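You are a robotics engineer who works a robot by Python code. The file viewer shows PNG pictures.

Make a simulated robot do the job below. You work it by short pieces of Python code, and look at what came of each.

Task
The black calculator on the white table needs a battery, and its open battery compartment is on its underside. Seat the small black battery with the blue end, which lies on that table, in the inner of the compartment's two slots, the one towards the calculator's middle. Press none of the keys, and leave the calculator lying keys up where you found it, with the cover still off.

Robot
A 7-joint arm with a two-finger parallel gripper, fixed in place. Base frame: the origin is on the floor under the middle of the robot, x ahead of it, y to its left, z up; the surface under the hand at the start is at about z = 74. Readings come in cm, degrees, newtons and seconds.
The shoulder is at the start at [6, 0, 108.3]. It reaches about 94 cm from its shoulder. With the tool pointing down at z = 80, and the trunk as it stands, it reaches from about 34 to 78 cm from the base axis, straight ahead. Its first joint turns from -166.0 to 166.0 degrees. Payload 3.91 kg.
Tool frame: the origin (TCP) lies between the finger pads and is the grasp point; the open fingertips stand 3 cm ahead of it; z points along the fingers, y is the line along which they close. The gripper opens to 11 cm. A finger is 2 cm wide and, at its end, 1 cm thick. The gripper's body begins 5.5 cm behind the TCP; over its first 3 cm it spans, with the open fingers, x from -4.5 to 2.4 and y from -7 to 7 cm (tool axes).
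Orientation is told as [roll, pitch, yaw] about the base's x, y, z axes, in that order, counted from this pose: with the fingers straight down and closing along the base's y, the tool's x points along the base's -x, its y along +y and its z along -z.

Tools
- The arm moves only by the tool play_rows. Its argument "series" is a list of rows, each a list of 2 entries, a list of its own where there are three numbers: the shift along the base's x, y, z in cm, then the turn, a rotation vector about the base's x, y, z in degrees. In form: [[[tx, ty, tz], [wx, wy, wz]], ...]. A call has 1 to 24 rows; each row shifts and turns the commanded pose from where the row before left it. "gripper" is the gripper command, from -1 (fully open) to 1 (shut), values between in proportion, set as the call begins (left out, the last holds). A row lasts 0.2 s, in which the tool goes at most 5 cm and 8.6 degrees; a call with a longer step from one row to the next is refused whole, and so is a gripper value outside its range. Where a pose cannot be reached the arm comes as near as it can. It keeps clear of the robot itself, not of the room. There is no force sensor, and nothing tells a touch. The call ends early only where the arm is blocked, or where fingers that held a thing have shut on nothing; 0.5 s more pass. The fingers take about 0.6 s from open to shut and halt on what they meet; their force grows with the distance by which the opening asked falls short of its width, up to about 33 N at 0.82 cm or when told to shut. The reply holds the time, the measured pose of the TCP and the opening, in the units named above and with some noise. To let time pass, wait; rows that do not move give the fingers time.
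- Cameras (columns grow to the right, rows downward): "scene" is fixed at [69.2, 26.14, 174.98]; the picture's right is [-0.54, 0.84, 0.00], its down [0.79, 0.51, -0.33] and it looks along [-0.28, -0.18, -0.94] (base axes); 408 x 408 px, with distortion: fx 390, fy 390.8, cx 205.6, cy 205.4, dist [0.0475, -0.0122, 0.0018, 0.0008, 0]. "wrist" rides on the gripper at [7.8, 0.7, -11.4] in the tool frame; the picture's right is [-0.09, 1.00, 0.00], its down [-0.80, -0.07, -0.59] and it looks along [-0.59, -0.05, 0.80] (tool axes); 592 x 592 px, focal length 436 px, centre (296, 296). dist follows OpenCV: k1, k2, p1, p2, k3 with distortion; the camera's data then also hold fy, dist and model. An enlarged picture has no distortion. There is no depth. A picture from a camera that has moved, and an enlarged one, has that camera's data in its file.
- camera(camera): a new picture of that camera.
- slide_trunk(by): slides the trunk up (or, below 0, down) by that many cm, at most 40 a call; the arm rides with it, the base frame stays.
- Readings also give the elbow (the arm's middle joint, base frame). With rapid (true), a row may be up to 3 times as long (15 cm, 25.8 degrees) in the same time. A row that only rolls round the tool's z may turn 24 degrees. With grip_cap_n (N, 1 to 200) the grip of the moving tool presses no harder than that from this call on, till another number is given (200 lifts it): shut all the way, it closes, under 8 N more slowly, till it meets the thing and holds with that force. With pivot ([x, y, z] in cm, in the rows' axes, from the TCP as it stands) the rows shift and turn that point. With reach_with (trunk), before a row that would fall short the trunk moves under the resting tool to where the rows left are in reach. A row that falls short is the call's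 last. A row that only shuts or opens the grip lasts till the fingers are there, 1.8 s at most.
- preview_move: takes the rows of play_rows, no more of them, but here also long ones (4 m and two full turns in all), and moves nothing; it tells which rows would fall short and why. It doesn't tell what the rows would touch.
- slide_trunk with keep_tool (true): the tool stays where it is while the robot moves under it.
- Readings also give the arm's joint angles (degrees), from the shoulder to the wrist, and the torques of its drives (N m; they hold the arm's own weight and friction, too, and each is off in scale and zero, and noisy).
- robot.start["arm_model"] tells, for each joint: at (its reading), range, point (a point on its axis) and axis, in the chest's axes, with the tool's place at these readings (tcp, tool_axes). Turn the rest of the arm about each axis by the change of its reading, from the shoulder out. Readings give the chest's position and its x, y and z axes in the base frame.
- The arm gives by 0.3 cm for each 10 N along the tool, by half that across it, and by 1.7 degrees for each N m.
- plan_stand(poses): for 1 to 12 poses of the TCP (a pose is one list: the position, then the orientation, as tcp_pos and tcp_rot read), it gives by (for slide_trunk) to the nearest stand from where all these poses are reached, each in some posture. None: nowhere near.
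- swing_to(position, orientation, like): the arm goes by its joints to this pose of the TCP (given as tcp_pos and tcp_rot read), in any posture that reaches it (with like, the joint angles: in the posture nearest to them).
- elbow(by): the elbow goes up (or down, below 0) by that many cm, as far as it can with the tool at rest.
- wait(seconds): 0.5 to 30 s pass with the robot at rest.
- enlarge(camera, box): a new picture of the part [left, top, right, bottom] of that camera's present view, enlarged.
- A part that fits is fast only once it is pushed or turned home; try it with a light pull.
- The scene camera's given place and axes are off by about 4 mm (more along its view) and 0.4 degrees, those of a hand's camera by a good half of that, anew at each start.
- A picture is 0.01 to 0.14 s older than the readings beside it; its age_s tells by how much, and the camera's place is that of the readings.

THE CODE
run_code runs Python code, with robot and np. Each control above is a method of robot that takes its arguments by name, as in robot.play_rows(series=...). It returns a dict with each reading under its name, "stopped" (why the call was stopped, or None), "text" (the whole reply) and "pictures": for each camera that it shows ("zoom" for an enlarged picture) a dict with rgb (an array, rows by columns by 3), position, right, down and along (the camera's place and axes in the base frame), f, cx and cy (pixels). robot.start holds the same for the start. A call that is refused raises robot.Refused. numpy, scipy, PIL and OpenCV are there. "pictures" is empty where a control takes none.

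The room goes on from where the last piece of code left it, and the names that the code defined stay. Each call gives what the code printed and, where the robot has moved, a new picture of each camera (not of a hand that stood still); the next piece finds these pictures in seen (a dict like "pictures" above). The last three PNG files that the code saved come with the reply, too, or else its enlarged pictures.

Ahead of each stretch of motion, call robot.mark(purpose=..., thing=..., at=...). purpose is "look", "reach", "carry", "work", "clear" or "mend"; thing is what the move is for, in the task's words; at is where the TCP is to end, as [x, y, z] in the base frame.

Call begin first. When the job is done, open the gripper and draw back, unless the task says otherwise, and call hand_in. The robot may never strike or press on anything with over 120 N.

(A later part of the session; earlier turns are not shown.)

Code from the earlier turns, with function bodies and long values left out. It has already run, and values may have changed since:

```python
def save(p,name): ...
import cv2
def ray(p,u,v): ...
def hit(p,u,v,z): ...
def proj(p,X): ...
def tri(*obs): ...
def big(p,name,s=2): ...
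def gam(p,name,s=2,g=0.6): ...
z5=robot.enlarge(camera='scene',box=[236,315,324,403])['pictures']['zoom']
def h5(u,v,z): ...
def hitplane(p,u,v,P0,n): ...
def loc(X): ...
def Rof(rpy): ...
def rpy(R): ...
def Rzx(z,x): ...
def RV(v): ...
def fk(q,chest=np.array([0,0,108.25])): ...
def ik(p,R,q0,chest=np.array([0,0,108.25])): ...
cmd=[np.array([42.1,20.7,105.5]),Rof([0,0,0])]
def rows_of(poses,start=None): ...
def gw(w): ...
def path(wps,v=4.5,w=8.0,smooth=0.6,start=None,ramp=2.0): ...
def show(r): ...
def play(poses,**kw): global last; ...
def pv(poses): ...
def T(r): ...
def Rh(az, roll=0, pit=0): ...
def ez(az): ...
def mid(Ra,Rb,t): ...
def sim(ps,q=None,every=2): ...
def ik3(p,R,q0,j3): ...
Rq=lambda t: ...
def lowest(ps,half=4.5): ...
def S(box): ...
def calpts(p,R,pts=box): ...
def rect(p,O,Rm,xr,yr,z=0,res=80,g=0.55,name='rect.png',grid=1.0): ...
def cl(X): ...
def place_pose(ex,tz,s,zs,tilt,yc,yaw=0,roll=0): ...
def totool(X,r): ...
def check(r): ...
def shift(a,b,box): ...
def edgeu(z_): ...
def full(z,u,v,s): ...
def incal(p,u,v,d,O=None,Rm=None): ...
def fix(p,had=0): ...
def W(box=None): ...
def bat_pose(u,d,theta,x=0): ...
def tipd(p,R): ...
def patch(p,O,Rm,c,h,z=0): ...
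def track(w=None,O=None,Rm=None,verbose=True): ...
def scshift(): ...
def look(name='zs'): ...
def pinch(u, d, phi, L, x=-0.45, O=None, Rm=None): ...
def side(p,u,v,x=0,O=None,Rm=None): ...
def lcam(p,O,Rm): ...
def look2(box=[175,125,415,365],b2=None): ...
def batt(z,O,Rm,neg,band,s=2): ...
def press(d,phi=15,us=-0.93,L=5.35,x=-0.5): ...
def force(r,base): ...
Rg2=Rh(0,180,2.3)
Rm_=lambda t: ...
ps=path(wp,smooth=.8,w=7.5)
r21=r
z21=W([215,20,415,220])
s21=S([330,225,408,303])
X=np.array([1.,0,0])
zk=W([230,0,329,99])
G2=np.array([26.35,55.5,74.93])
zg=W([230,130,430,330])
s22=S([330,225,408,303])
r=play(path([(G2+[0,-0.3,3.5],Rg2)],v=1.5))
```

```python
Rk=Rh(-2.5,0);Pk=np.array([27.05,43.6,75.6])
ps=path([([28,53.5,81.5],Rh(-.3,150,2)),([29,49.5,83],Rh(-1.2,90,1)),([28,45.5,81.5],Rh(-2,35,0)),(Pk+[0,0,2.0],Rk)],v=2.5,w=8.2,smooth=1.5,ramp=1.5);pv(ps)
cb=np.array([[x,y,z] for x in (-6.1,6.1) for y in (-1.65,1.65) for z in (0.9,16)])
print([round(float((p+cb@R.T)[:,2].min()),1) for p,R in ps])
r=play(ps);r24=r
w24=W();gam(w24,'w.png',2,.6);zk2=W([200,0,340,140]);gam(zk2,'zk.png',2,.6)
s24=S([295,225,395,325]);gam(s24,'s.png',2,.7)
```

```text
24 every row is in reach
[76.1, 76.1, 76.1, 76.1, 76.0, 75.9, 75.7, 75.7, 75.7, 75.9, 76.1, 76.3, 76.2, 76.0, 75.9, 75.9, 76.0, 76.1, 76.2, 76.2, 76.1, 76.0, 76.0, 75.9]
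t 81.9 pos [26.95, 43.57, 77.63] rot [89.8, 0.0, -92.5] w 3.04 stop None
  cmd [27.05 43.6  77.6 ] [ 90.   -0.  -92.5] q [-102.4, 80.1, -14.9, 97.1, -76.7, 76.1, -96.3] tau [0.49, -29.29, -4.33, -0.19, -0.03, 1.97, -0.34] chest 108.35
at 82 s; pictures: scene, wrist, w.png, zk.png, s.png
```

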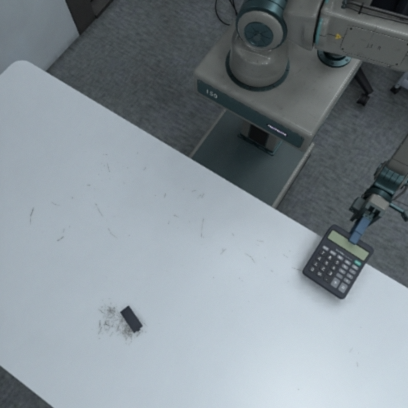

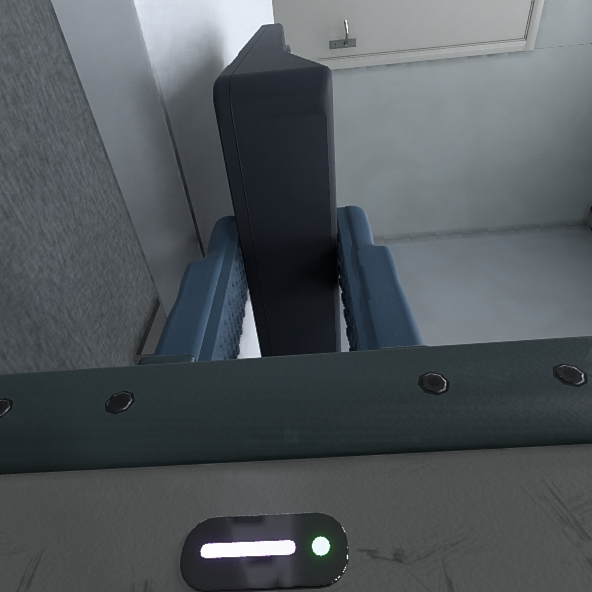

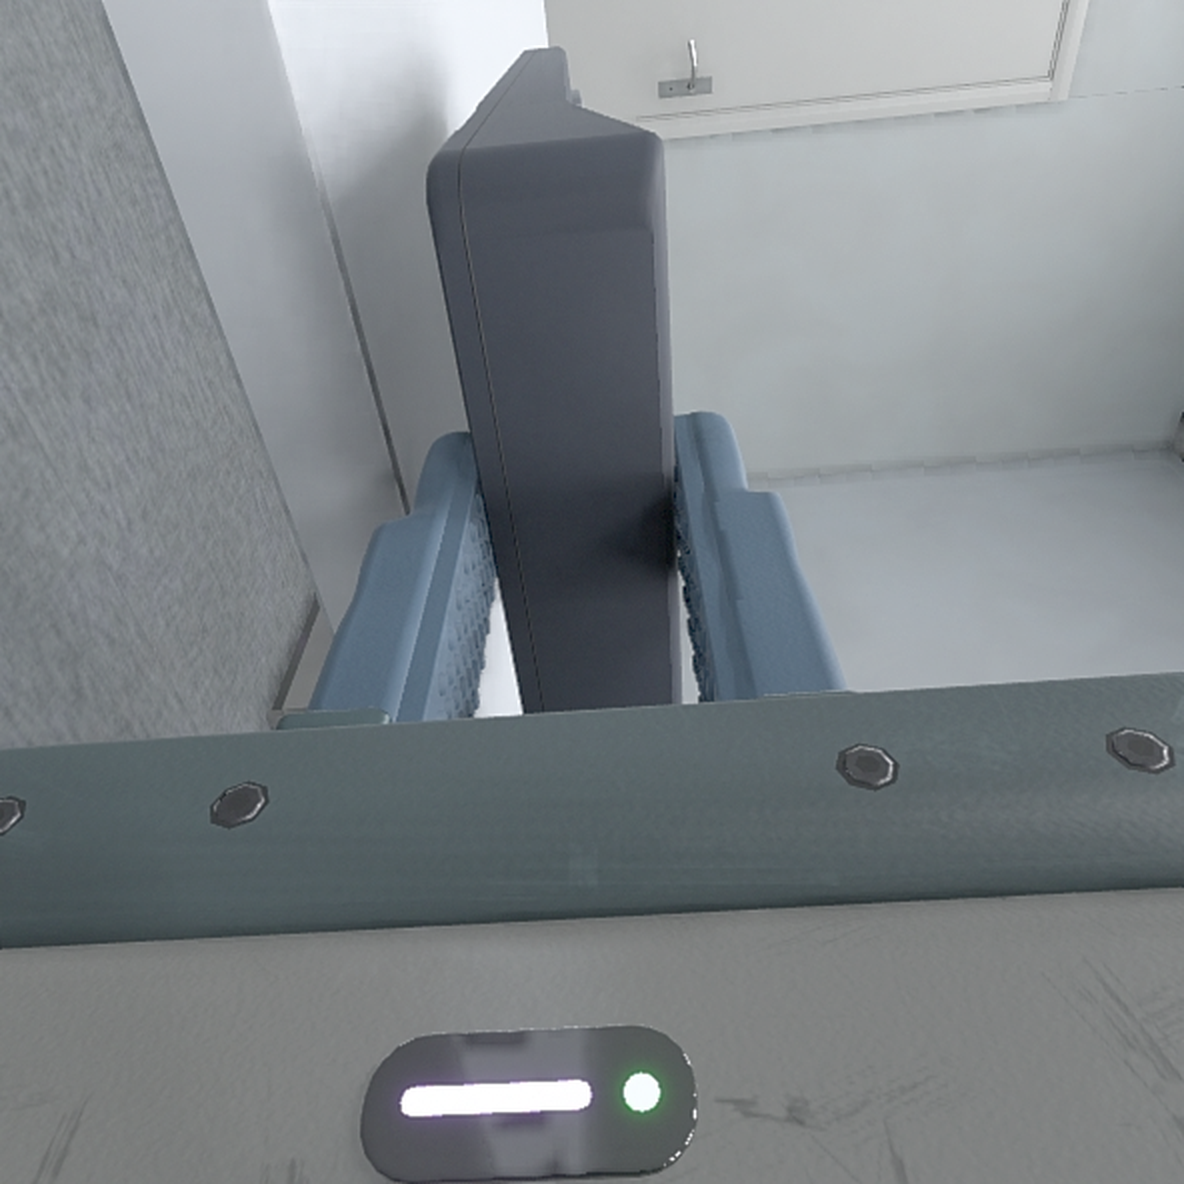

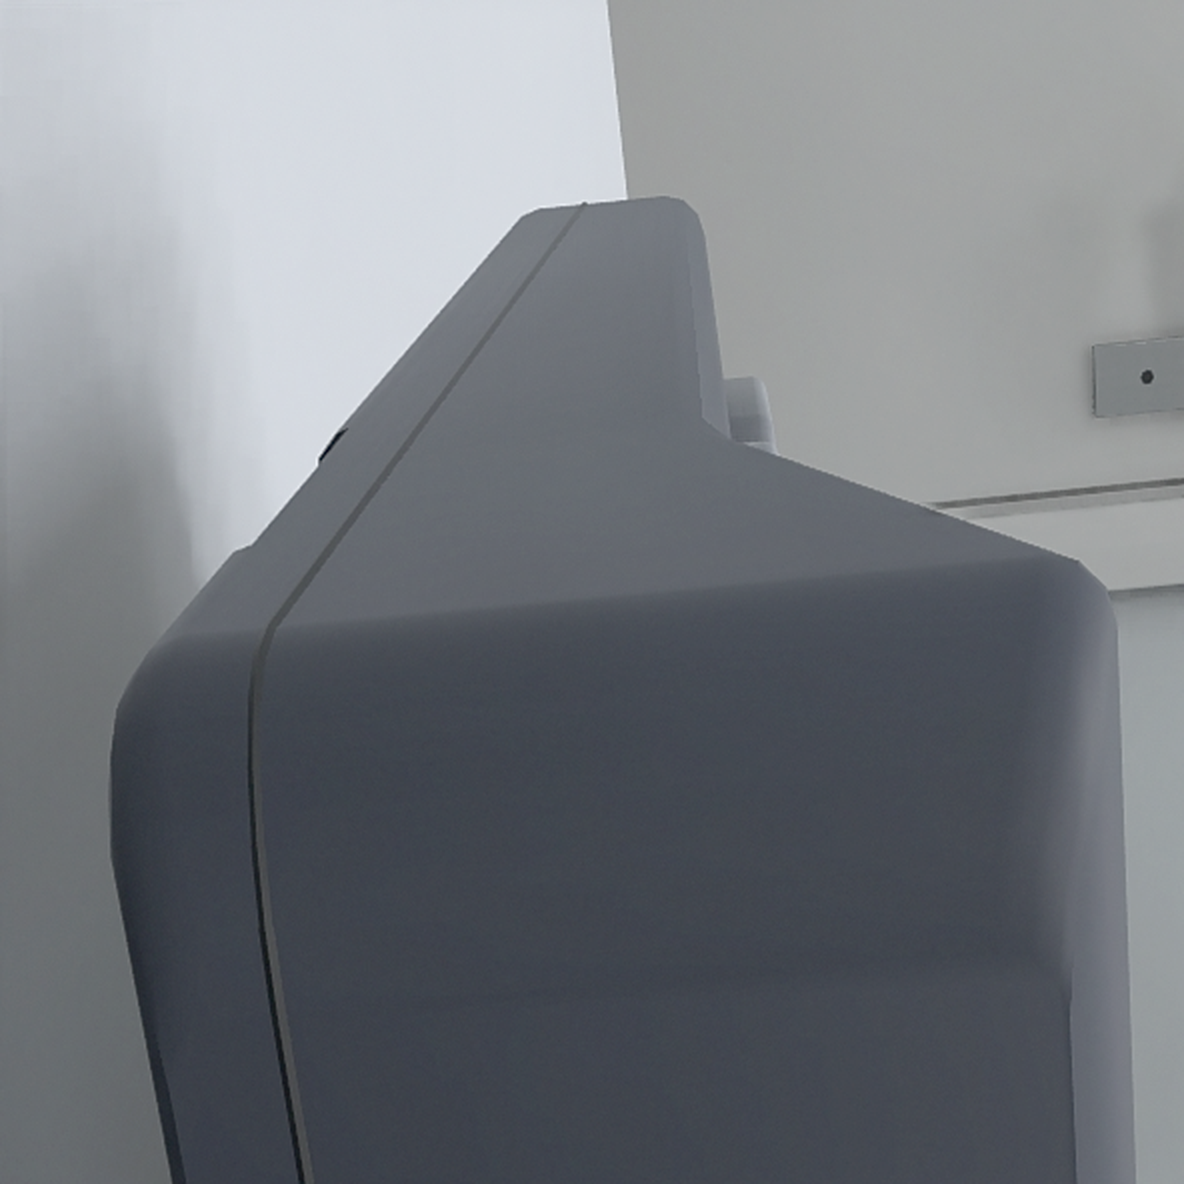

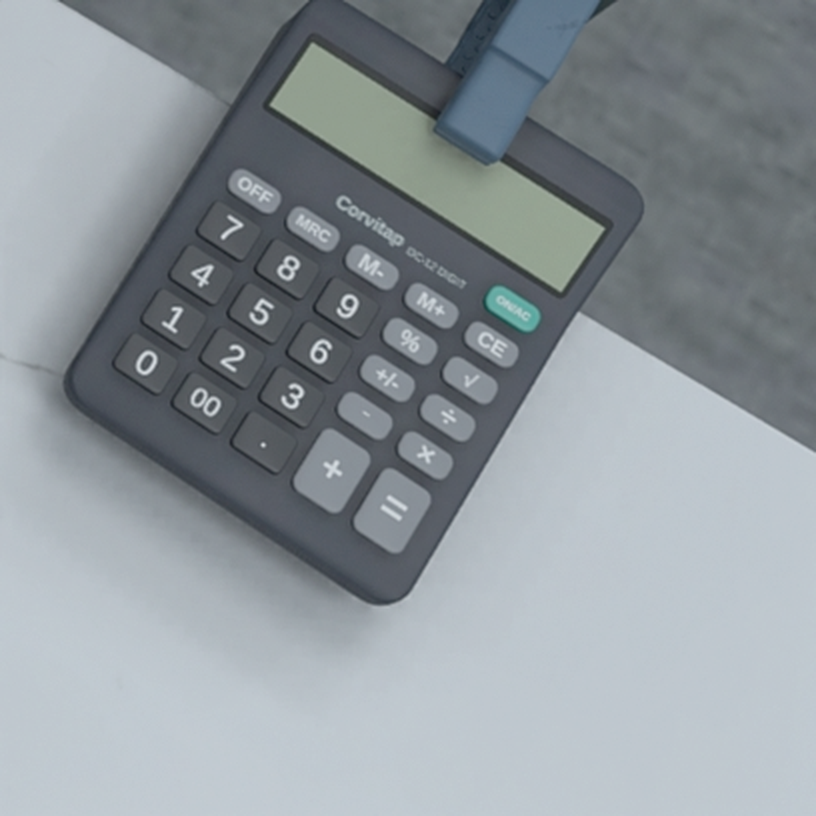

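```python
print([proj(w24,[32.6,y,74.5])*2 for y in (44,48)])
for uv in [(445,300),(515,680)]: print(hitplane(w24,uv[0]/2,uv[1]/2,X*28.1,X))
Rk2=Rh(-2.5,0,-0.3);Pk=np.array([27.05,43.6,75.54])
r=play(path([(Pk+[0,0,.4],Rk2)],v=.8,ramp=1.5)+[(Pk+[0,0,.22],Rk2),(Pk+[0,0,.1],Rk2),(Pk,Rk2)])
gam(W([170,0,370,200]),'zk.png',1.5,.6)
```

```text
[array([433.23, 397.39]), array([387.51, 189.8 ])]
[28.1  47.57 76.04]
[28.1  40.2  75.95]
t 83.7 pos [26.97, 43.63, 75.53] rot [90.3, -0.1, -92.4] w 3.04 stop None
  cmd [27.05 43.6  75.54] [ 90.3   0.  -92.5] q [-102.1, 83.3, -14.6, 94.1, -76.2, 76.8, -96.1] tau [-0.4, -29.26, -4.75, -0.42, -0.12, 2.08, -0.28] chest 108.35
at 84 s; pictures: scene, wrist, zk.png
```

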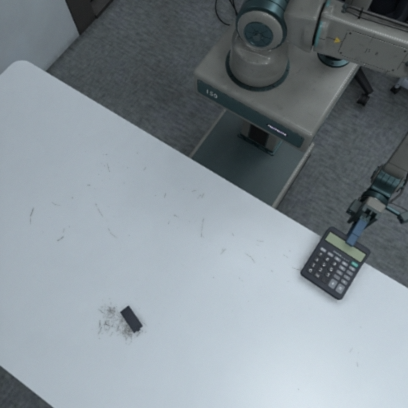

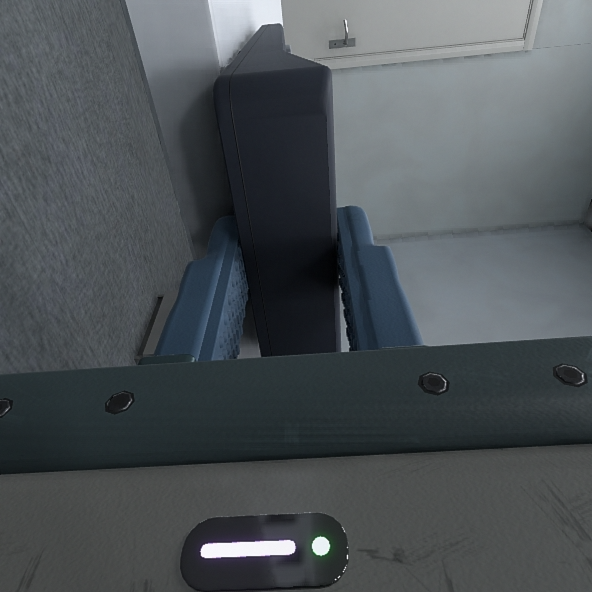

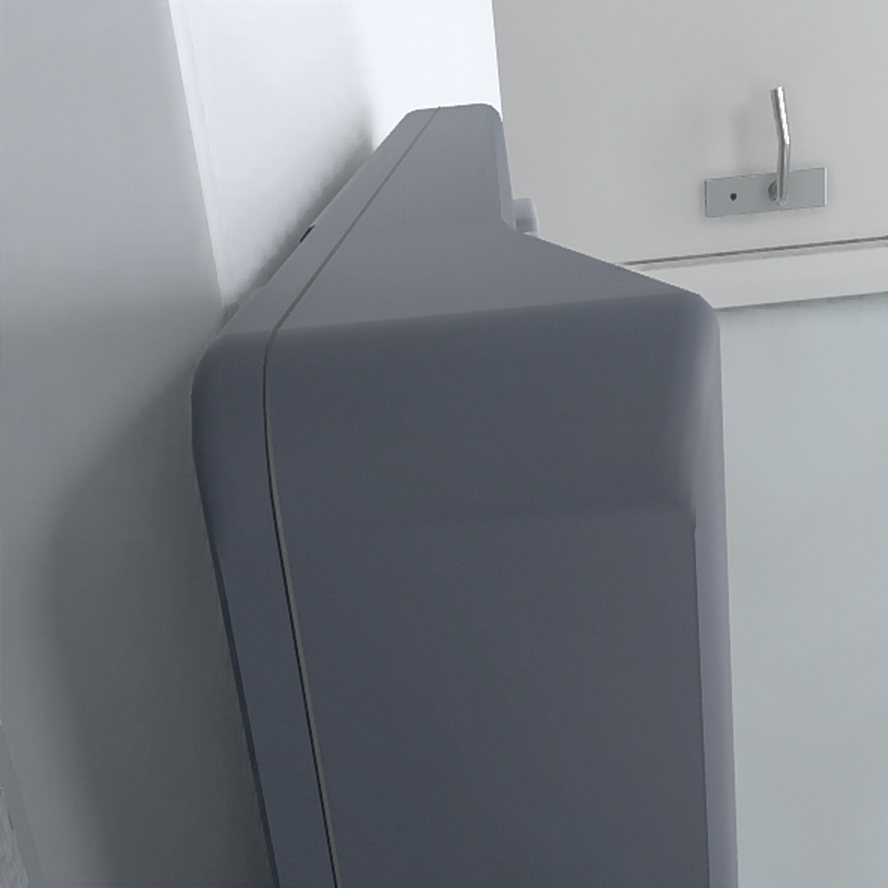

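```python
for i in range(3):
    r=play([(cmd[0]-[0,0,.1],Rk2)],gripper=1,grip_cap_n=10)
    if r['joint torques'][5]<1.6: break
```

```text
t 84.2 pos [26.97, 43.66, 75.5] rot [90.6, 0.0, -92.4] w 3.11 stop None
  cmd [27.05 43.6  75.44] [ 90.3   0.  -92.5] q [-102.1, 83.6, -14.6, 93.8, -76.1, 77.1, -96.1] tau [0.65, -29.59, -3.95, -0.86, -0.11, 1.53, -0.36] chest 108.35
at 84 s; pictures: scene, wrist
```

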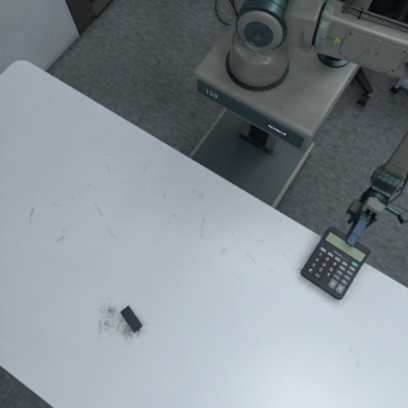

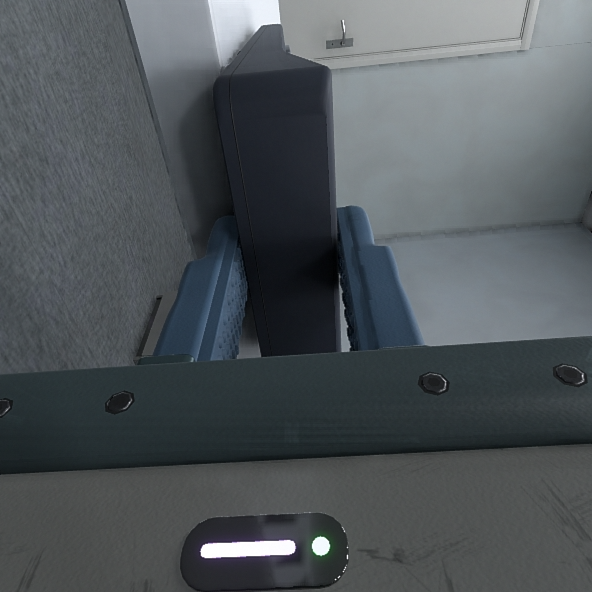

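```python
Rpu=RV([0,0,-2.5])@RV([0,-12,0])@Rof([0,0,180]);e=ez(-2.5)
B0=np.array([27.88,43.55,0])
def pushp(s,z): return (B0+e*(s-1.6)+[0,0,z],Rpu)
ps=path([([23.3,43.75,75.5],Rk2),([22.3,43.8,77],mid(Rk2,Rpu,.4)),([23,43.8,77.6],mid(Rk2,Rpu,.75)),pushp(-0.7,77.3)],v=2,w=7.5,smooth=.6);pv(ps)
tp=np.array([[x,y,z] for x in (-1,1) for y,z in ((-4.5,3),(4.5,3),(-5.3,0),(5.3,0))]+[[x,y,-5.5] for x in (-4.5,2.4) for y in (-7,7)])
print([round(float(max([q_[0] for q_ in p+tp@R.T if q_[2]<78.5])),1) for p,R in ps])
robot.mark(purpose='clear',thing='black calculator',at=[23.3,43.75,75.5])
r=play([tuple(cmd)],gripper=gw(7.0))
```

```text
20 every row is in reach
[29.6, 28.3, 26.7, 26.0, 25.6, 25.3, 24.9, 24.6, 24.3, 25.3, 25.2, 26.5, 26.4, 26.2, 26.2, 26.3, 26.6, 26.8, 27.2, 27.4]
t 84.8 pos [26.92, 43.71, 75.34] rot [90.6, 0.0, -92.5] w 7.01 stop None
  cmd [27.05 43.6  75.44] [ 90.3   0.  -92.5] q [-102.0, 83.7, -14.6, 93.6, -76.1, 77.1, -96.1] tau [-0.2, -28.08, -4.48, -0.48, -0.09, 1.67, -0.26] chest 108.35
at 85 s; pictures: scene, wrist
```

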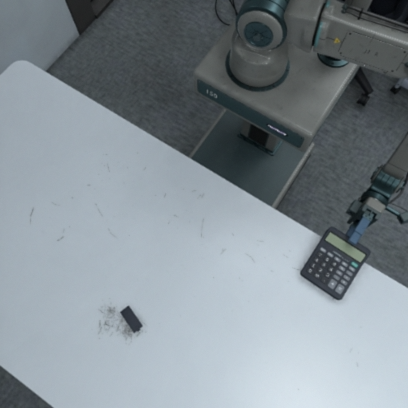

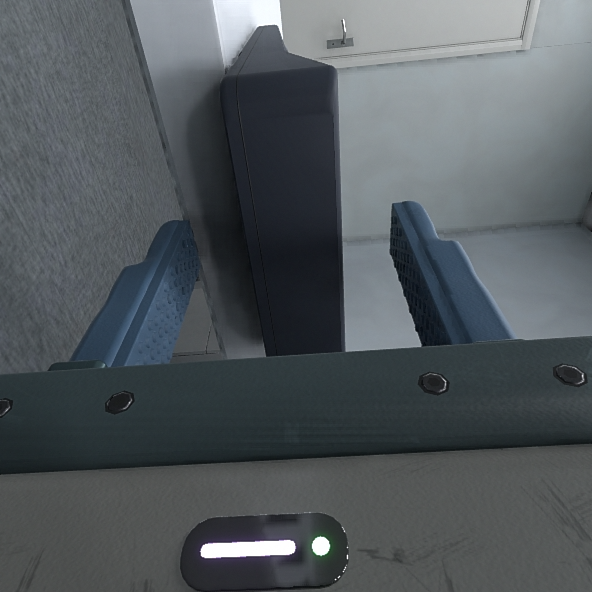

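```python
tp=np.array([[x,s*y,z] for x in (-1.1,1.1) for s in (-1,1) for z in np.arange(-5.5,3.01,.5) for y in (3.5,4.5 if z>.5 else 5.4)]+[[x,y,z] for x in (-4.5,2.4) for y in np.arange(-7,7.1,1) for z in (-5.5,-8.5)]+[[x,y,z] for x in (5,11) for y in (-3.5,4.5) for z in (-9.5,-15)])
mx=[round(float(max([q_[0] for q_ in p+tp@R.T if q_[2]<77.7])),1) for p,R in ps];print(mx)
assert max(mx[2:])<27.6
robot.mark(purpose='reach',thing='black calculator',at=ps[-1][0].tolist())
r=play(ps,grip_cap_n=33);r25=r;tb=np.array(r['joint torques'])
w25=W();gam(w25,'w.png',1.5,.6)
```

```text
[29.6, 28.3, 26.7, 26.1, 25.7, 25.4, 25.1, 24.8, 24.6, 25.0, 24.9, 25.0, 26.2, 26.3, 26.3, 26.4, 26.7, 26.9, 27.3, 27.5]
t 89.3 pos [25.58, 43.7, 77.25] rot [0.1, 12.0, 177.2] w 7.01 stop None
  cmd [25.58 43.65 77.3 ] [  0.   12.  177.5] q [-68.3, 50.9, 3.1, 110.6, -43.9, 20.5, -65.4] tau [0.18, -27.43, 1.85, -3.16, -0.07, 0.37, -0.34] chest 108.3
at 89 s; pictures: scene, wrist, w.png
```

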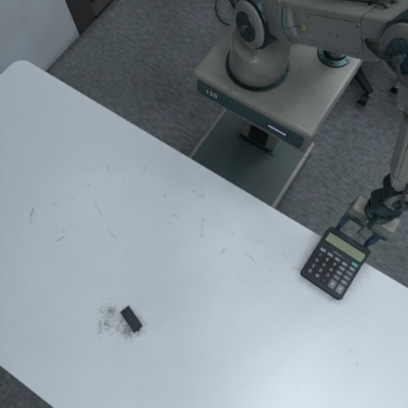

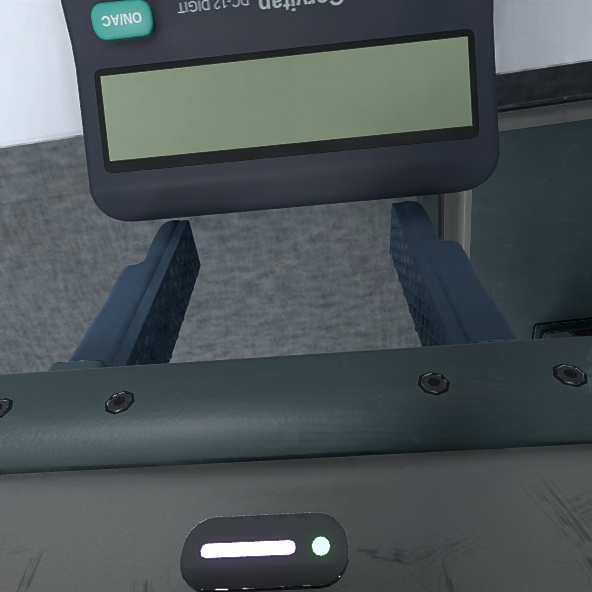

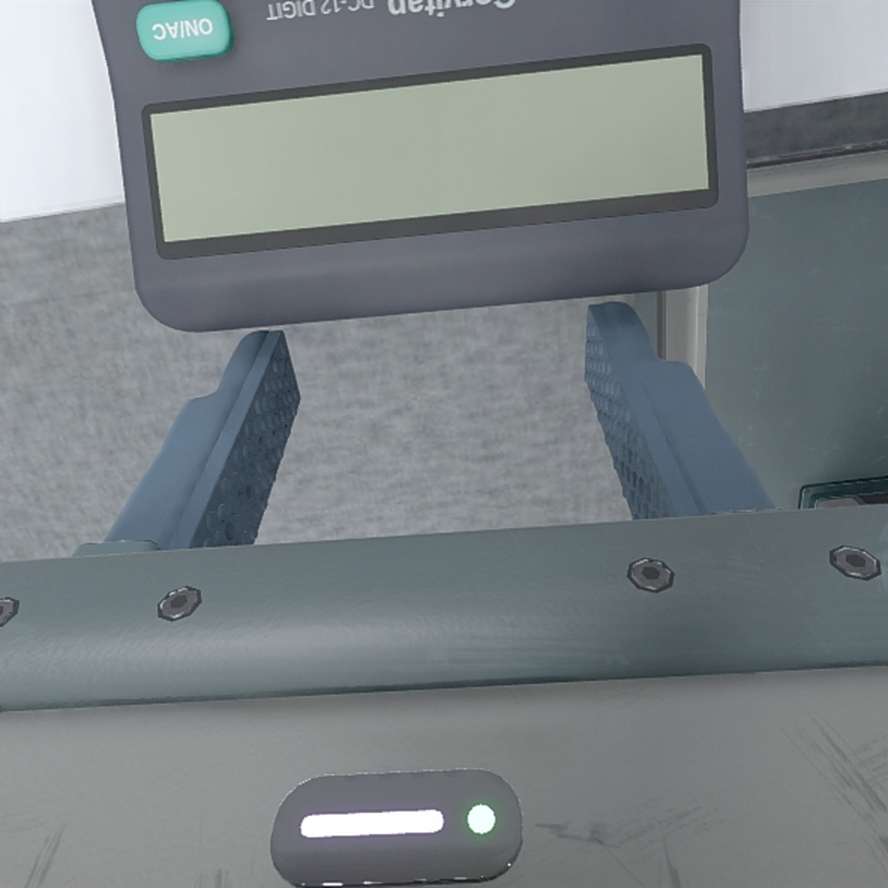

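```python
SE=27.5
robot.mark(purpose='carry',thing='black calculator',at=pushp(SE,78.0)[0].tolist())
r=play(path([pushp(0.7,77.3),pushp(1.35,77.85)],v=.3,smooth=.3,ramp=1));F_=force(r,tb);print(F_)
if abs(F_[0])<6:
    r=play(path([pushp(1.75,78.15),pushp(2.0,78.2)],v=.25,smooth=.3,ramp=1));F_=force(r,tb);print(F_)
```

```text
t 91.5 pos [27.11, 43.61, 77.81] rot [0.2, 11.6, 177.9] w 7.01 stop None
  cmd [27.63 43.56 77.85] [  0.   12.  177.5] q [-64.8, 50.5, 4.8, 109.8, -43.9, 21.5, -68.7] tau [4.89, -29.29, -3.16, -4.12, -0.3, 1.06, -0.1] chest 108.36
[-7.81  1.7  -1.69]
at 91 s; pictures: scene, wrist
```

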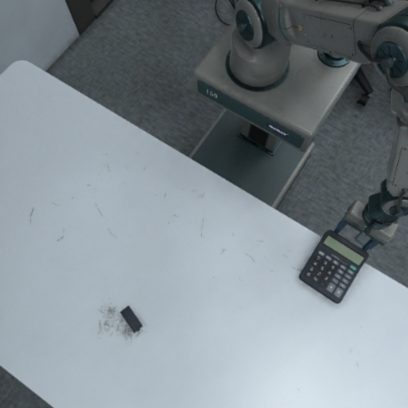

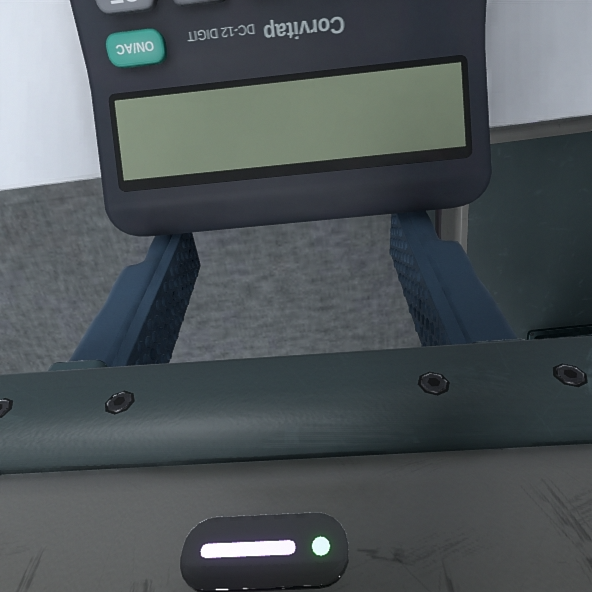

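```python
wa=W()
r=play(path([pushp(1.2,78.2)],v=.12,ramp=1));F_=force(r,tb);print(F_)
wb=W();print(cv2.phaseCorrelate(*shift(wa,wb,[90,20,500,200])))
```

```text
t 92.6 pos [27.22, 43.6, 78.11] rot [0.2, 11.6, 177.9] w 6.98 stop None
  cmd [27.48 43.57 78.2 ] [  0.   12.  177.5] q [-64.8, 50.2, 5.0, 110.0, -43.8, 21.8, -68.8] tau [3.33, -29.25, -2.6, -3.95, -0.24, 1.05, -0.04] chest 108.36
[-6.11  1.83 -2.54]
((-0.4655210710258473, 0.38007389232480193), 0.8012899337972633)
at 93 s; pictures: scene, wrist
```

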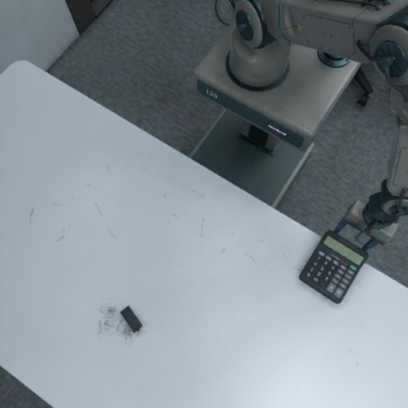

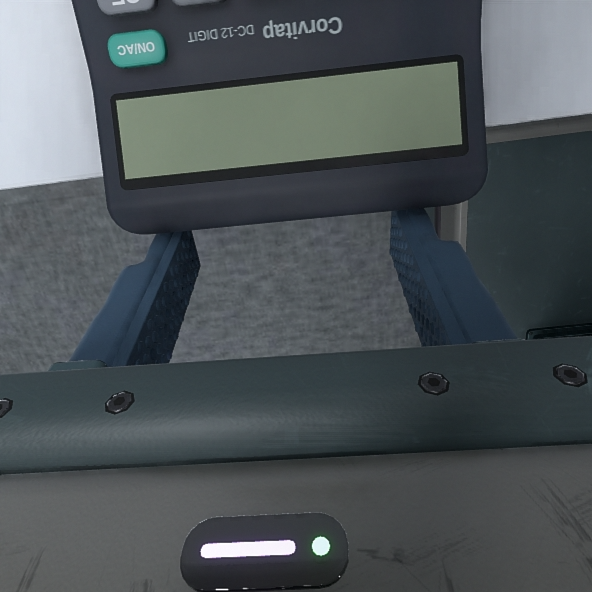

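```python
def cp(x,z,ph):
    R=RV([0,0,-2.2])@RV([0,-ph,0])@Rof([0,0,180])
    return (np.array([x,43.55+(x-27.88)*e[1]/e[0],z])-R@[1,0,3],R)
ps=path([cp(28.1,75.2,16),cp(28.1,73.6,45),cp(29.2,73.5,45)],v=.7,w=7,smooth=.3,ramp=1.5);pv(ps+[cp(30.05,74,45),cp(30.5,75,12),cp(55.4,75,12)]);q=sim(ps,every=4)
robot.mark(purpose='mend',thing='black calculator',at=cp(30.05,74.0,45)[0].tolist())
r=play(ps);tb=np.array(r['joint torques']);wa=W()
r=play(path([cp(29.35,73.55,45),cp(29.55,73.8,45)],v=.15,ramp=1,smooth=0));F_=force(r,tb);print(F_)
gam(S([290,215,390,315]),'s.png',2,.7)
```

```text
13 every row is in reach
0 [27.29 43.57 78.13] [-66.  50.   4. 110. -44.  21. -67.] 0.0 elb [ 19.  29. 130.] wr [23. 44. 98.]
4 [25.82 43.63 76.47] [-94.  57. -20. 112. -52.  17. -44.] 0.01 elb [  5.  34. 126.] wr [16. 44. 94.]
8 [26.17 43.61 74.93] [-109.   68.  -31.  109.  -54.   20.  -31.] 0.0 elb [ -4.  35. 120.] wr [12. 44. 89.]
9 [26.37 43.6  74.91] [-109.   68.  -31.  109.  -54.   20.  -31.] 0.0 elb [ -4.  35. 120.] wr [12. 44. 89.]
t 95.0 pos [26.3, 43.63, 74.87] rot [0.2, 44.7, 177.7] w 7.02 stop None
  cmd [26.37 43.6  74.91] [ -0.   45.  177.8] q [-108.0, 67.5, -30.5, 109.3, -54.7, 20.4, -29.9] tau [-0.49, -26.33, -7.11, -0.55, -0.18, 1.0, -0.28] chest 108.36
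t 96.2 pos [26.64, 43.82, 75.12] rot [0.0, 44.9, 177.9] w 7.02 stop None
  cmd [26.72 43.59 75.21] [ -0.   45.  177.8] q [-108.1, 67.4, -31.0, 109.5, -55.2, 20.0, -29.9] tau [-0.45, -26.72, -7.4, -0.91, -0.1, 1.17, -0.26] chest 108.31
[ 0.14 -0.13 -1.27]
at 96 s; pictures: scene, wrist, s.png
```

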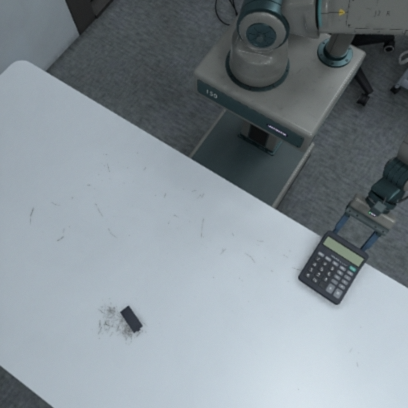

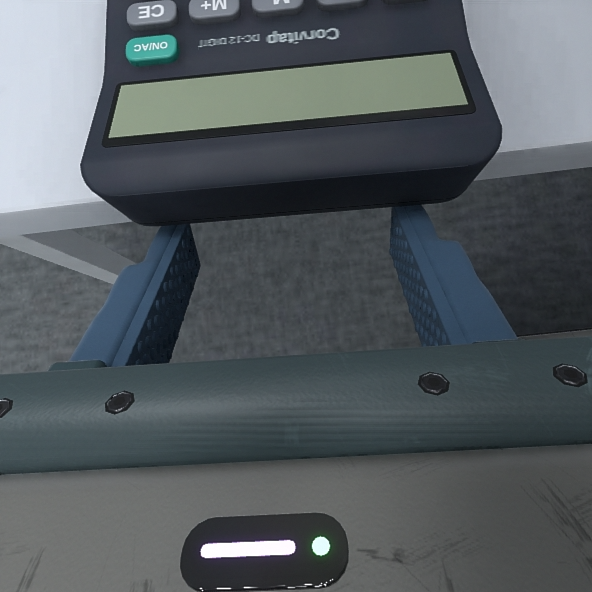

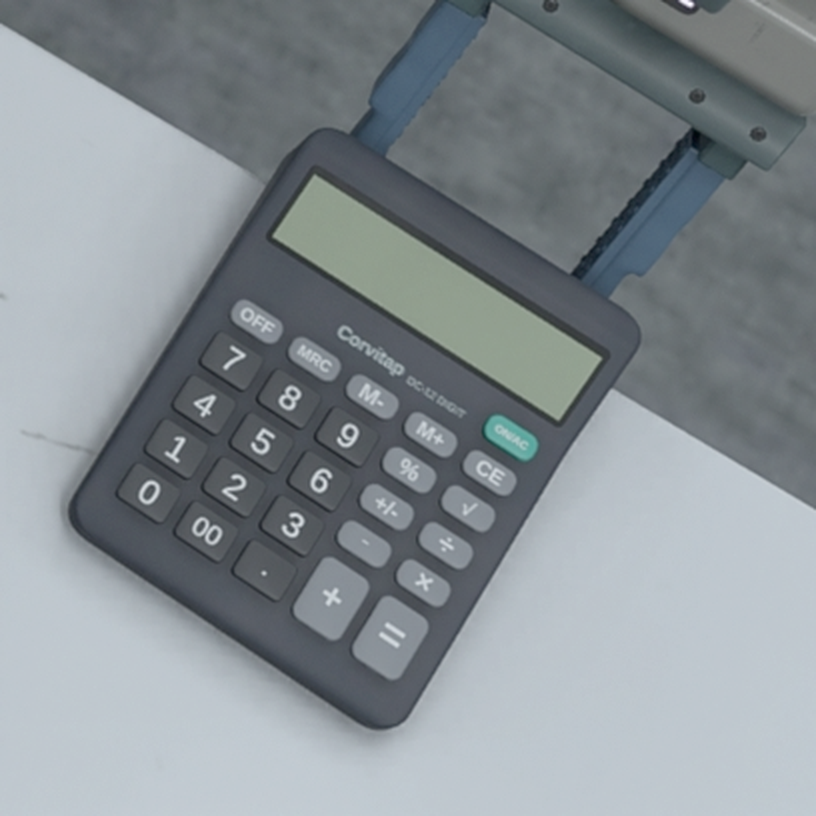

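```python
sa=S([290,215,390,315])
r=play(path([cp(30.2,74.15,45)],v=.2,ramp=1,smooth=0));F_=force(r,tb);print(F_)
sb=S([290,215,390,315]);d_,_=cv2.phaseCorrelate(*shift(sa,sb,[60,200,220,360]));print(hit(sb,140+d_[0],280+d_[1],75.6)-hit(sb,140,280,75.6))
gam(sb,'s.png',2,.7)
```

```text
t 97.6 pos [27.32, 43.67, 75.54] rot [-0.1, 45.1, 177.7] w 7.02 stop None
  cmd [27.37 43.56 75.56] [ -0.   45.  177.8] q [-107.7, 67.1, -31.5, 109.7, -55.6, 19.6, -30.1] tau [0.74, -27.31, -7.03, -0.72, -0.11, 1.23, -0.36] chest 108.31
[-0.32  0.08 -1.22]
[ 1.   -0.09  0.  ]
at 98 s; pictures: scene, wrist, s.png
```

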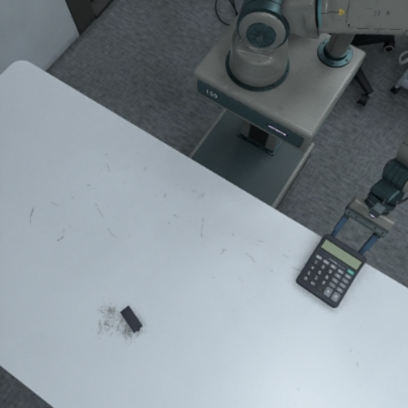

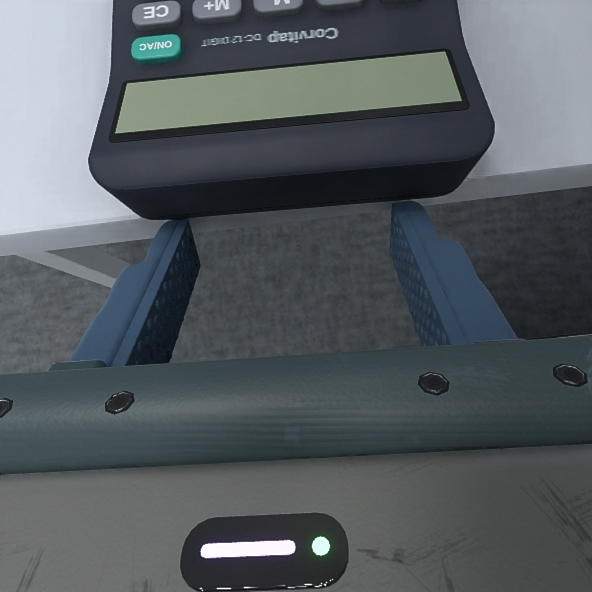

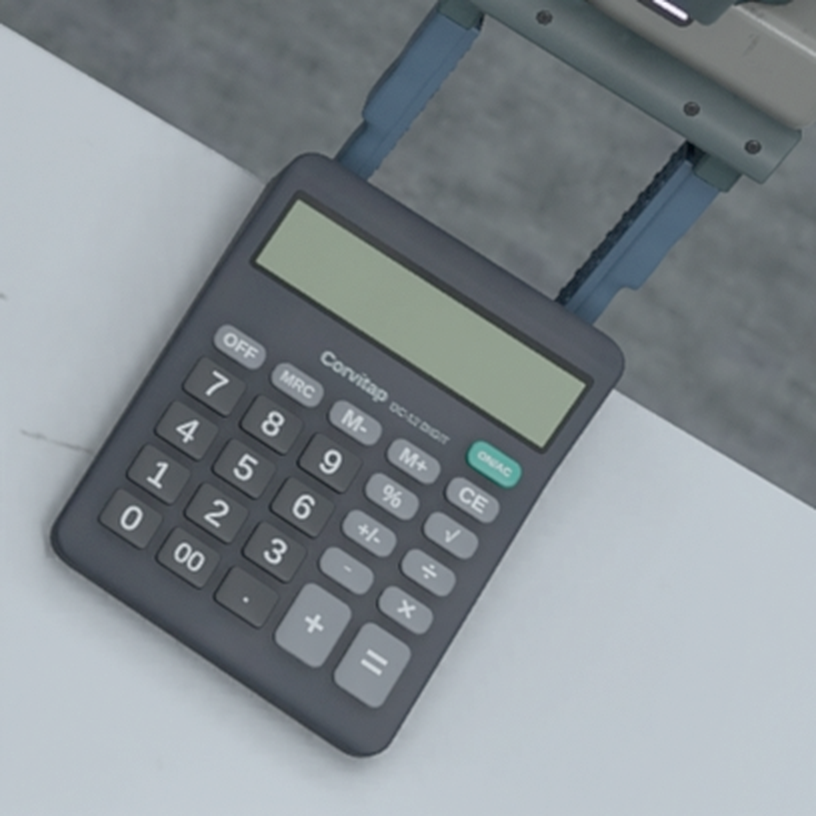

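```python
D=np.mean([hit(z5,a[0]/2,a[1]/2,75.6)-hit(sb,b[0]/2,b[1]/2,75.6) for a,b in [((146,500),(130,519)),((435,688),(374,662))]],0);print(D)
endp=cp(30.22+D[0],75.2,20);endp[0][1]+=D[1]-D[0]*e[1]/e[0]+0.1;print(endp[0])
ps=path([cp(30.25,75.55,35),cp(32,75.55,33),endp],v=1.8,w=5,smooth=.4,ramp=3);pv(ps);q=sim(ps,every=4)
print([((p+R@[-1,0,3])[[0,2]]).round(1).tolist() for p,R in ps[:9]])
robot.mark(purpose='carry',thing='black calculator',at=endp[0].tolist())
r=play(ps)
sf=S([236,315,324,403]);gam(sf,'s.png',2,.6)
```

```text
[25.32 -0.84  0.  ]
[53.58 42.78 77.68]
20 every row is in reach
0 [27.4  43.56 75.71] [-107.   66.  -31.  110.  -56.   19.  -31.] 0.0 elb [ -3.  35. 121.] wr [13. 44. 90.]
4 [30.18 43.45 77.52] [-92.  57. -23. 111. -55.  16. -44.] 0.0 elb [  6.  34. 126.] wr [19. 44. 95.]
8 [37.11 43.25 77.57] [-77.  56. -17. 106. -55.  16. -56.] 0.0 elb [ 14.  33. 126.] wr [27. 44. 96.]
12 [44.04 43.05 77.62] [-61.  57.  -7.  98. -53.  20. -71.] 0.01 elb [ 23.  29. 126.] wr [35. 43. 96.]
16 [50.98 42.85 77.66] [-46.  60.   4.  87. -48.  27. -88.] 0.0 elb [ 30.  25. 124.] wr [44. 43. 97.]
19 [53.58 42.78 77.68] [-42.  62.   8.  82. -46.  30. -94.] 0.0 elb [ 32.  24. 123.] wr [47. 43. 97.]
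[[28.8, 72.9], [28.7, 73.3], [28.7, 73.9], [29.4, 74.4], [31.0, 74.5], [32.6, 74.5], [34.3, 74.5], [36.0, 74.5], [37.7, 74.5]]
t 102.1 pos [53.49, 42.85, 77.51] rot [-0.2, 20.1, 177.7] w 7.02 stop None
  cmd [53.58 42.78 77.68] [ -0.   20.  177.8] q [-41.5, 62.2, 8.2, 81.8, -47.2, 30.2, -93.0] tau [-0.35, -32.5, 2.03, -5.01, -0.2, 0.02, -0.22] chest 108.31
at 102 s; pictures: scene, wrist, s.png
```

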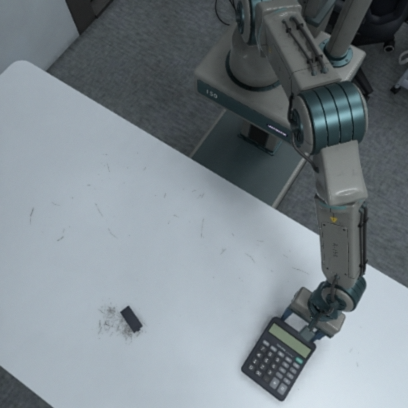

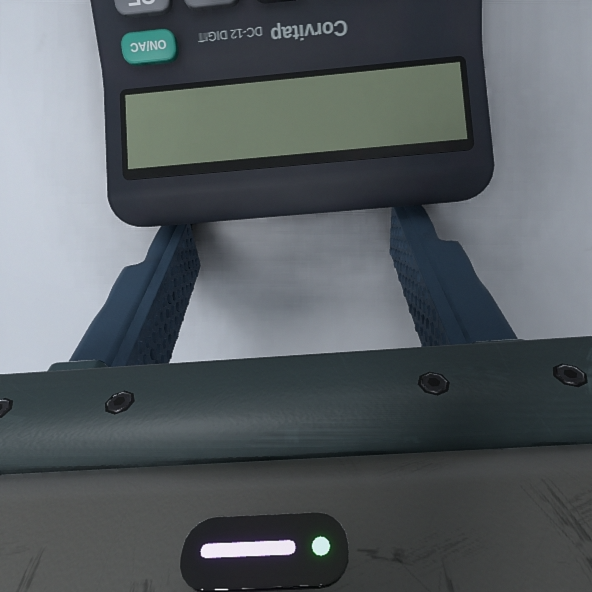

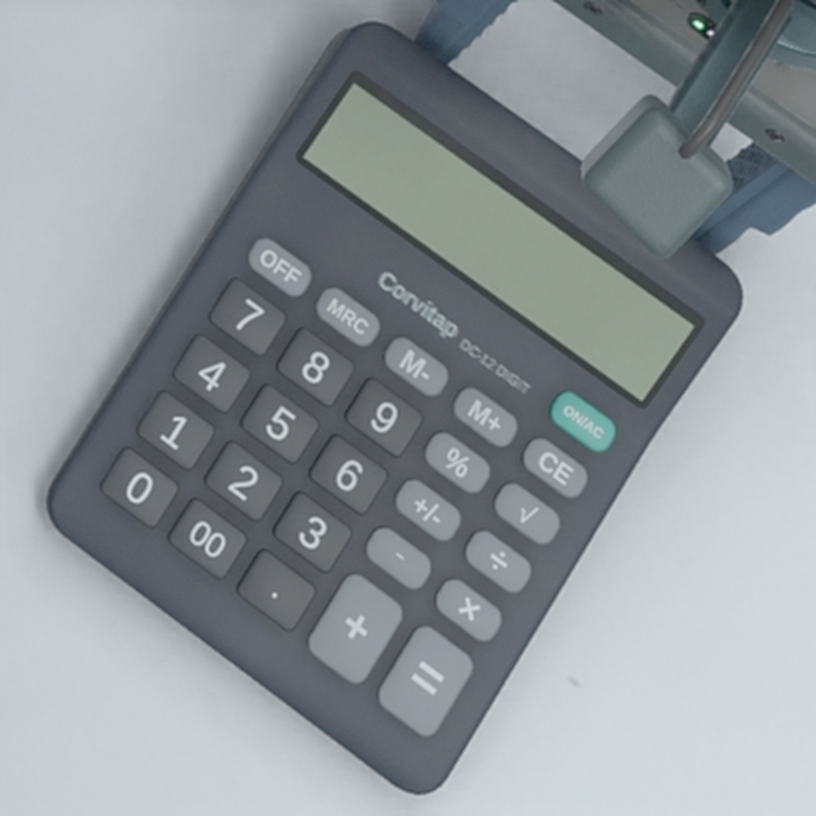

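```python
endq=cmd[0]+[-9,-3,16]
robot.mark(purpose='clear',thing='black calculator',at=endq.tolist())
ps=path([(cmd[0]+[-3,0,1],cmd[1]),(endq,cmd[1])],v=3.5,smooth=.5)
r=play(ps[:2]);r=play(ps[2:],gripper=-1)
sf=S([236,315,324,403]);gam(sf,'s.png',2,.6)
d_,_=cv2.phaseCorrelate(*shift(z5,sf,[0,0,400,400]));print('offset from start',hit(sf,200+d_[0],200+d_[1],75.6)-hit(sf,200,200,75.6))
gam(robot.camera(camera='scene')['pictures']['scene'],'all.png',2,.8)
```

```text
t 102.9 pos [51.07, 42.66, 79.2] rot [0.0, 19.8, 177.7] w 7.02 stop None
  cmd [50.92 42.64 79.16] [ -0.   20.  177.8] q [-43.5, 58.5, 7.6, 87.1, -47.4, 29.6, -90.1] tau [-0.21, -31.28, 3.0, -4.69, -0.08, 0.24, -0.31] chest 108.31
t 104.5 pos [44.53, 39.8, 93.63] rot [0.0, 19.8, 177.7] w 11.0 stop None
  cmd [44.58 39.78 93.68] [ -0.   20.  177.8] q [-42.9, 36.3, 11.9, 103.4, -41.5, 36.1, -92.8] tau [0.72, -26.48, 2.69, -5.7, -0.14, 0.25, -0.31] chest 108.32
offset from start [-0.13 -0.29  0.  ]
at 104 s; pictures: scene, wrist, s.png, all.png
```

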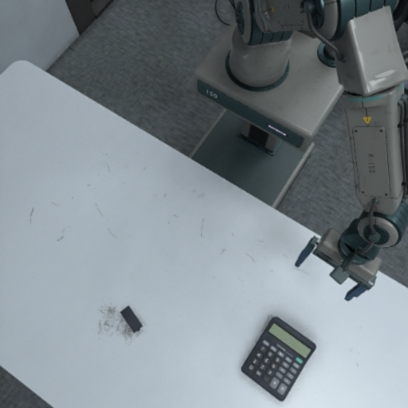

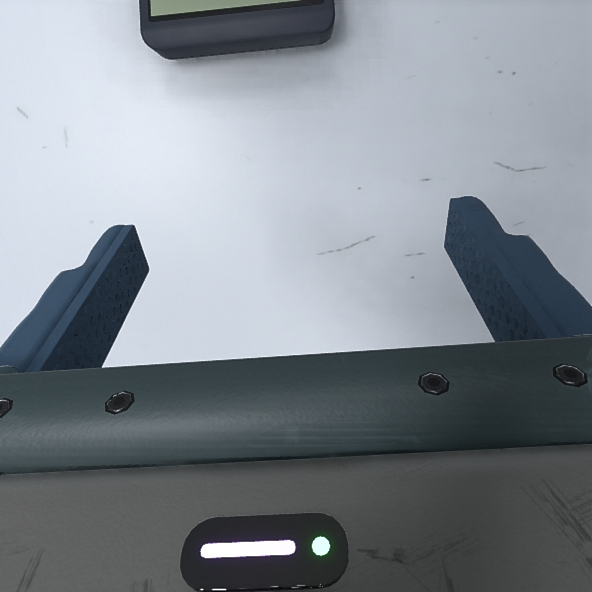

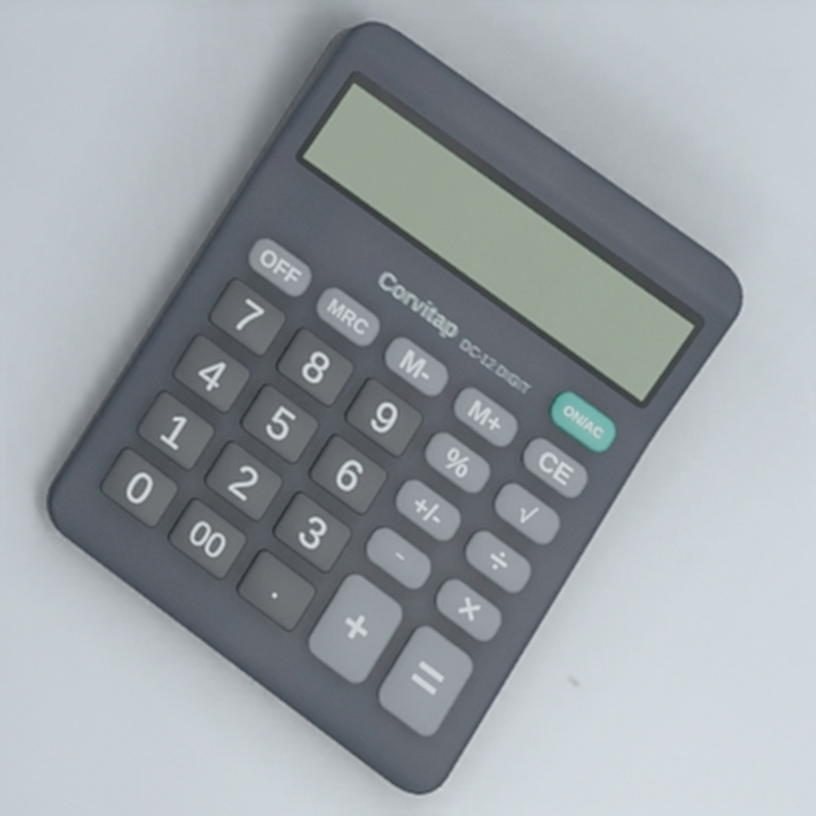

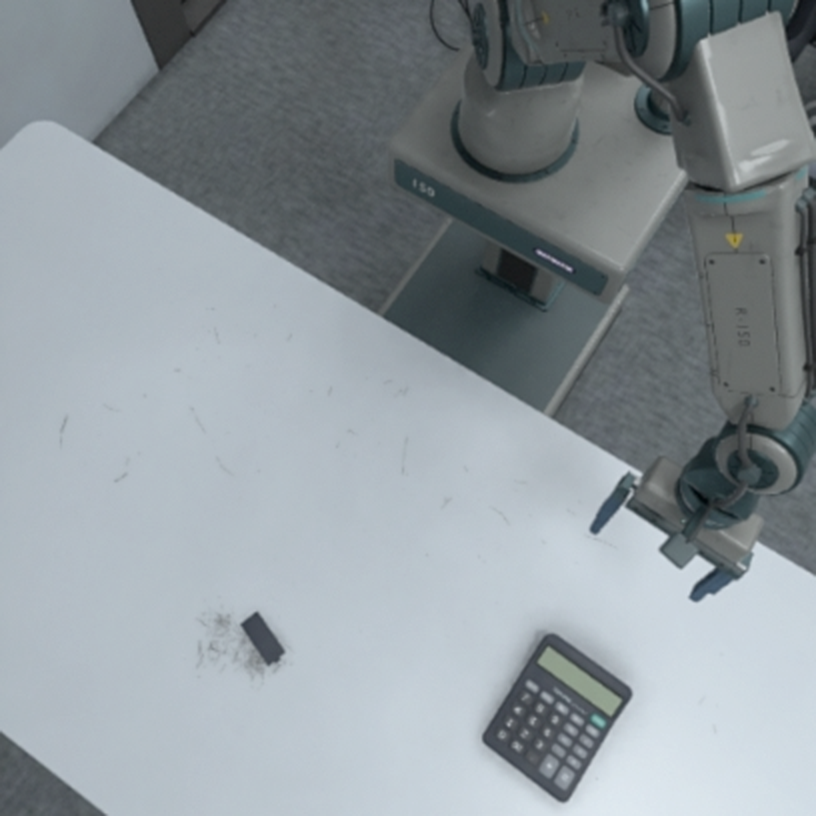

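Request:
hand_in()

```text
Handed in.
```

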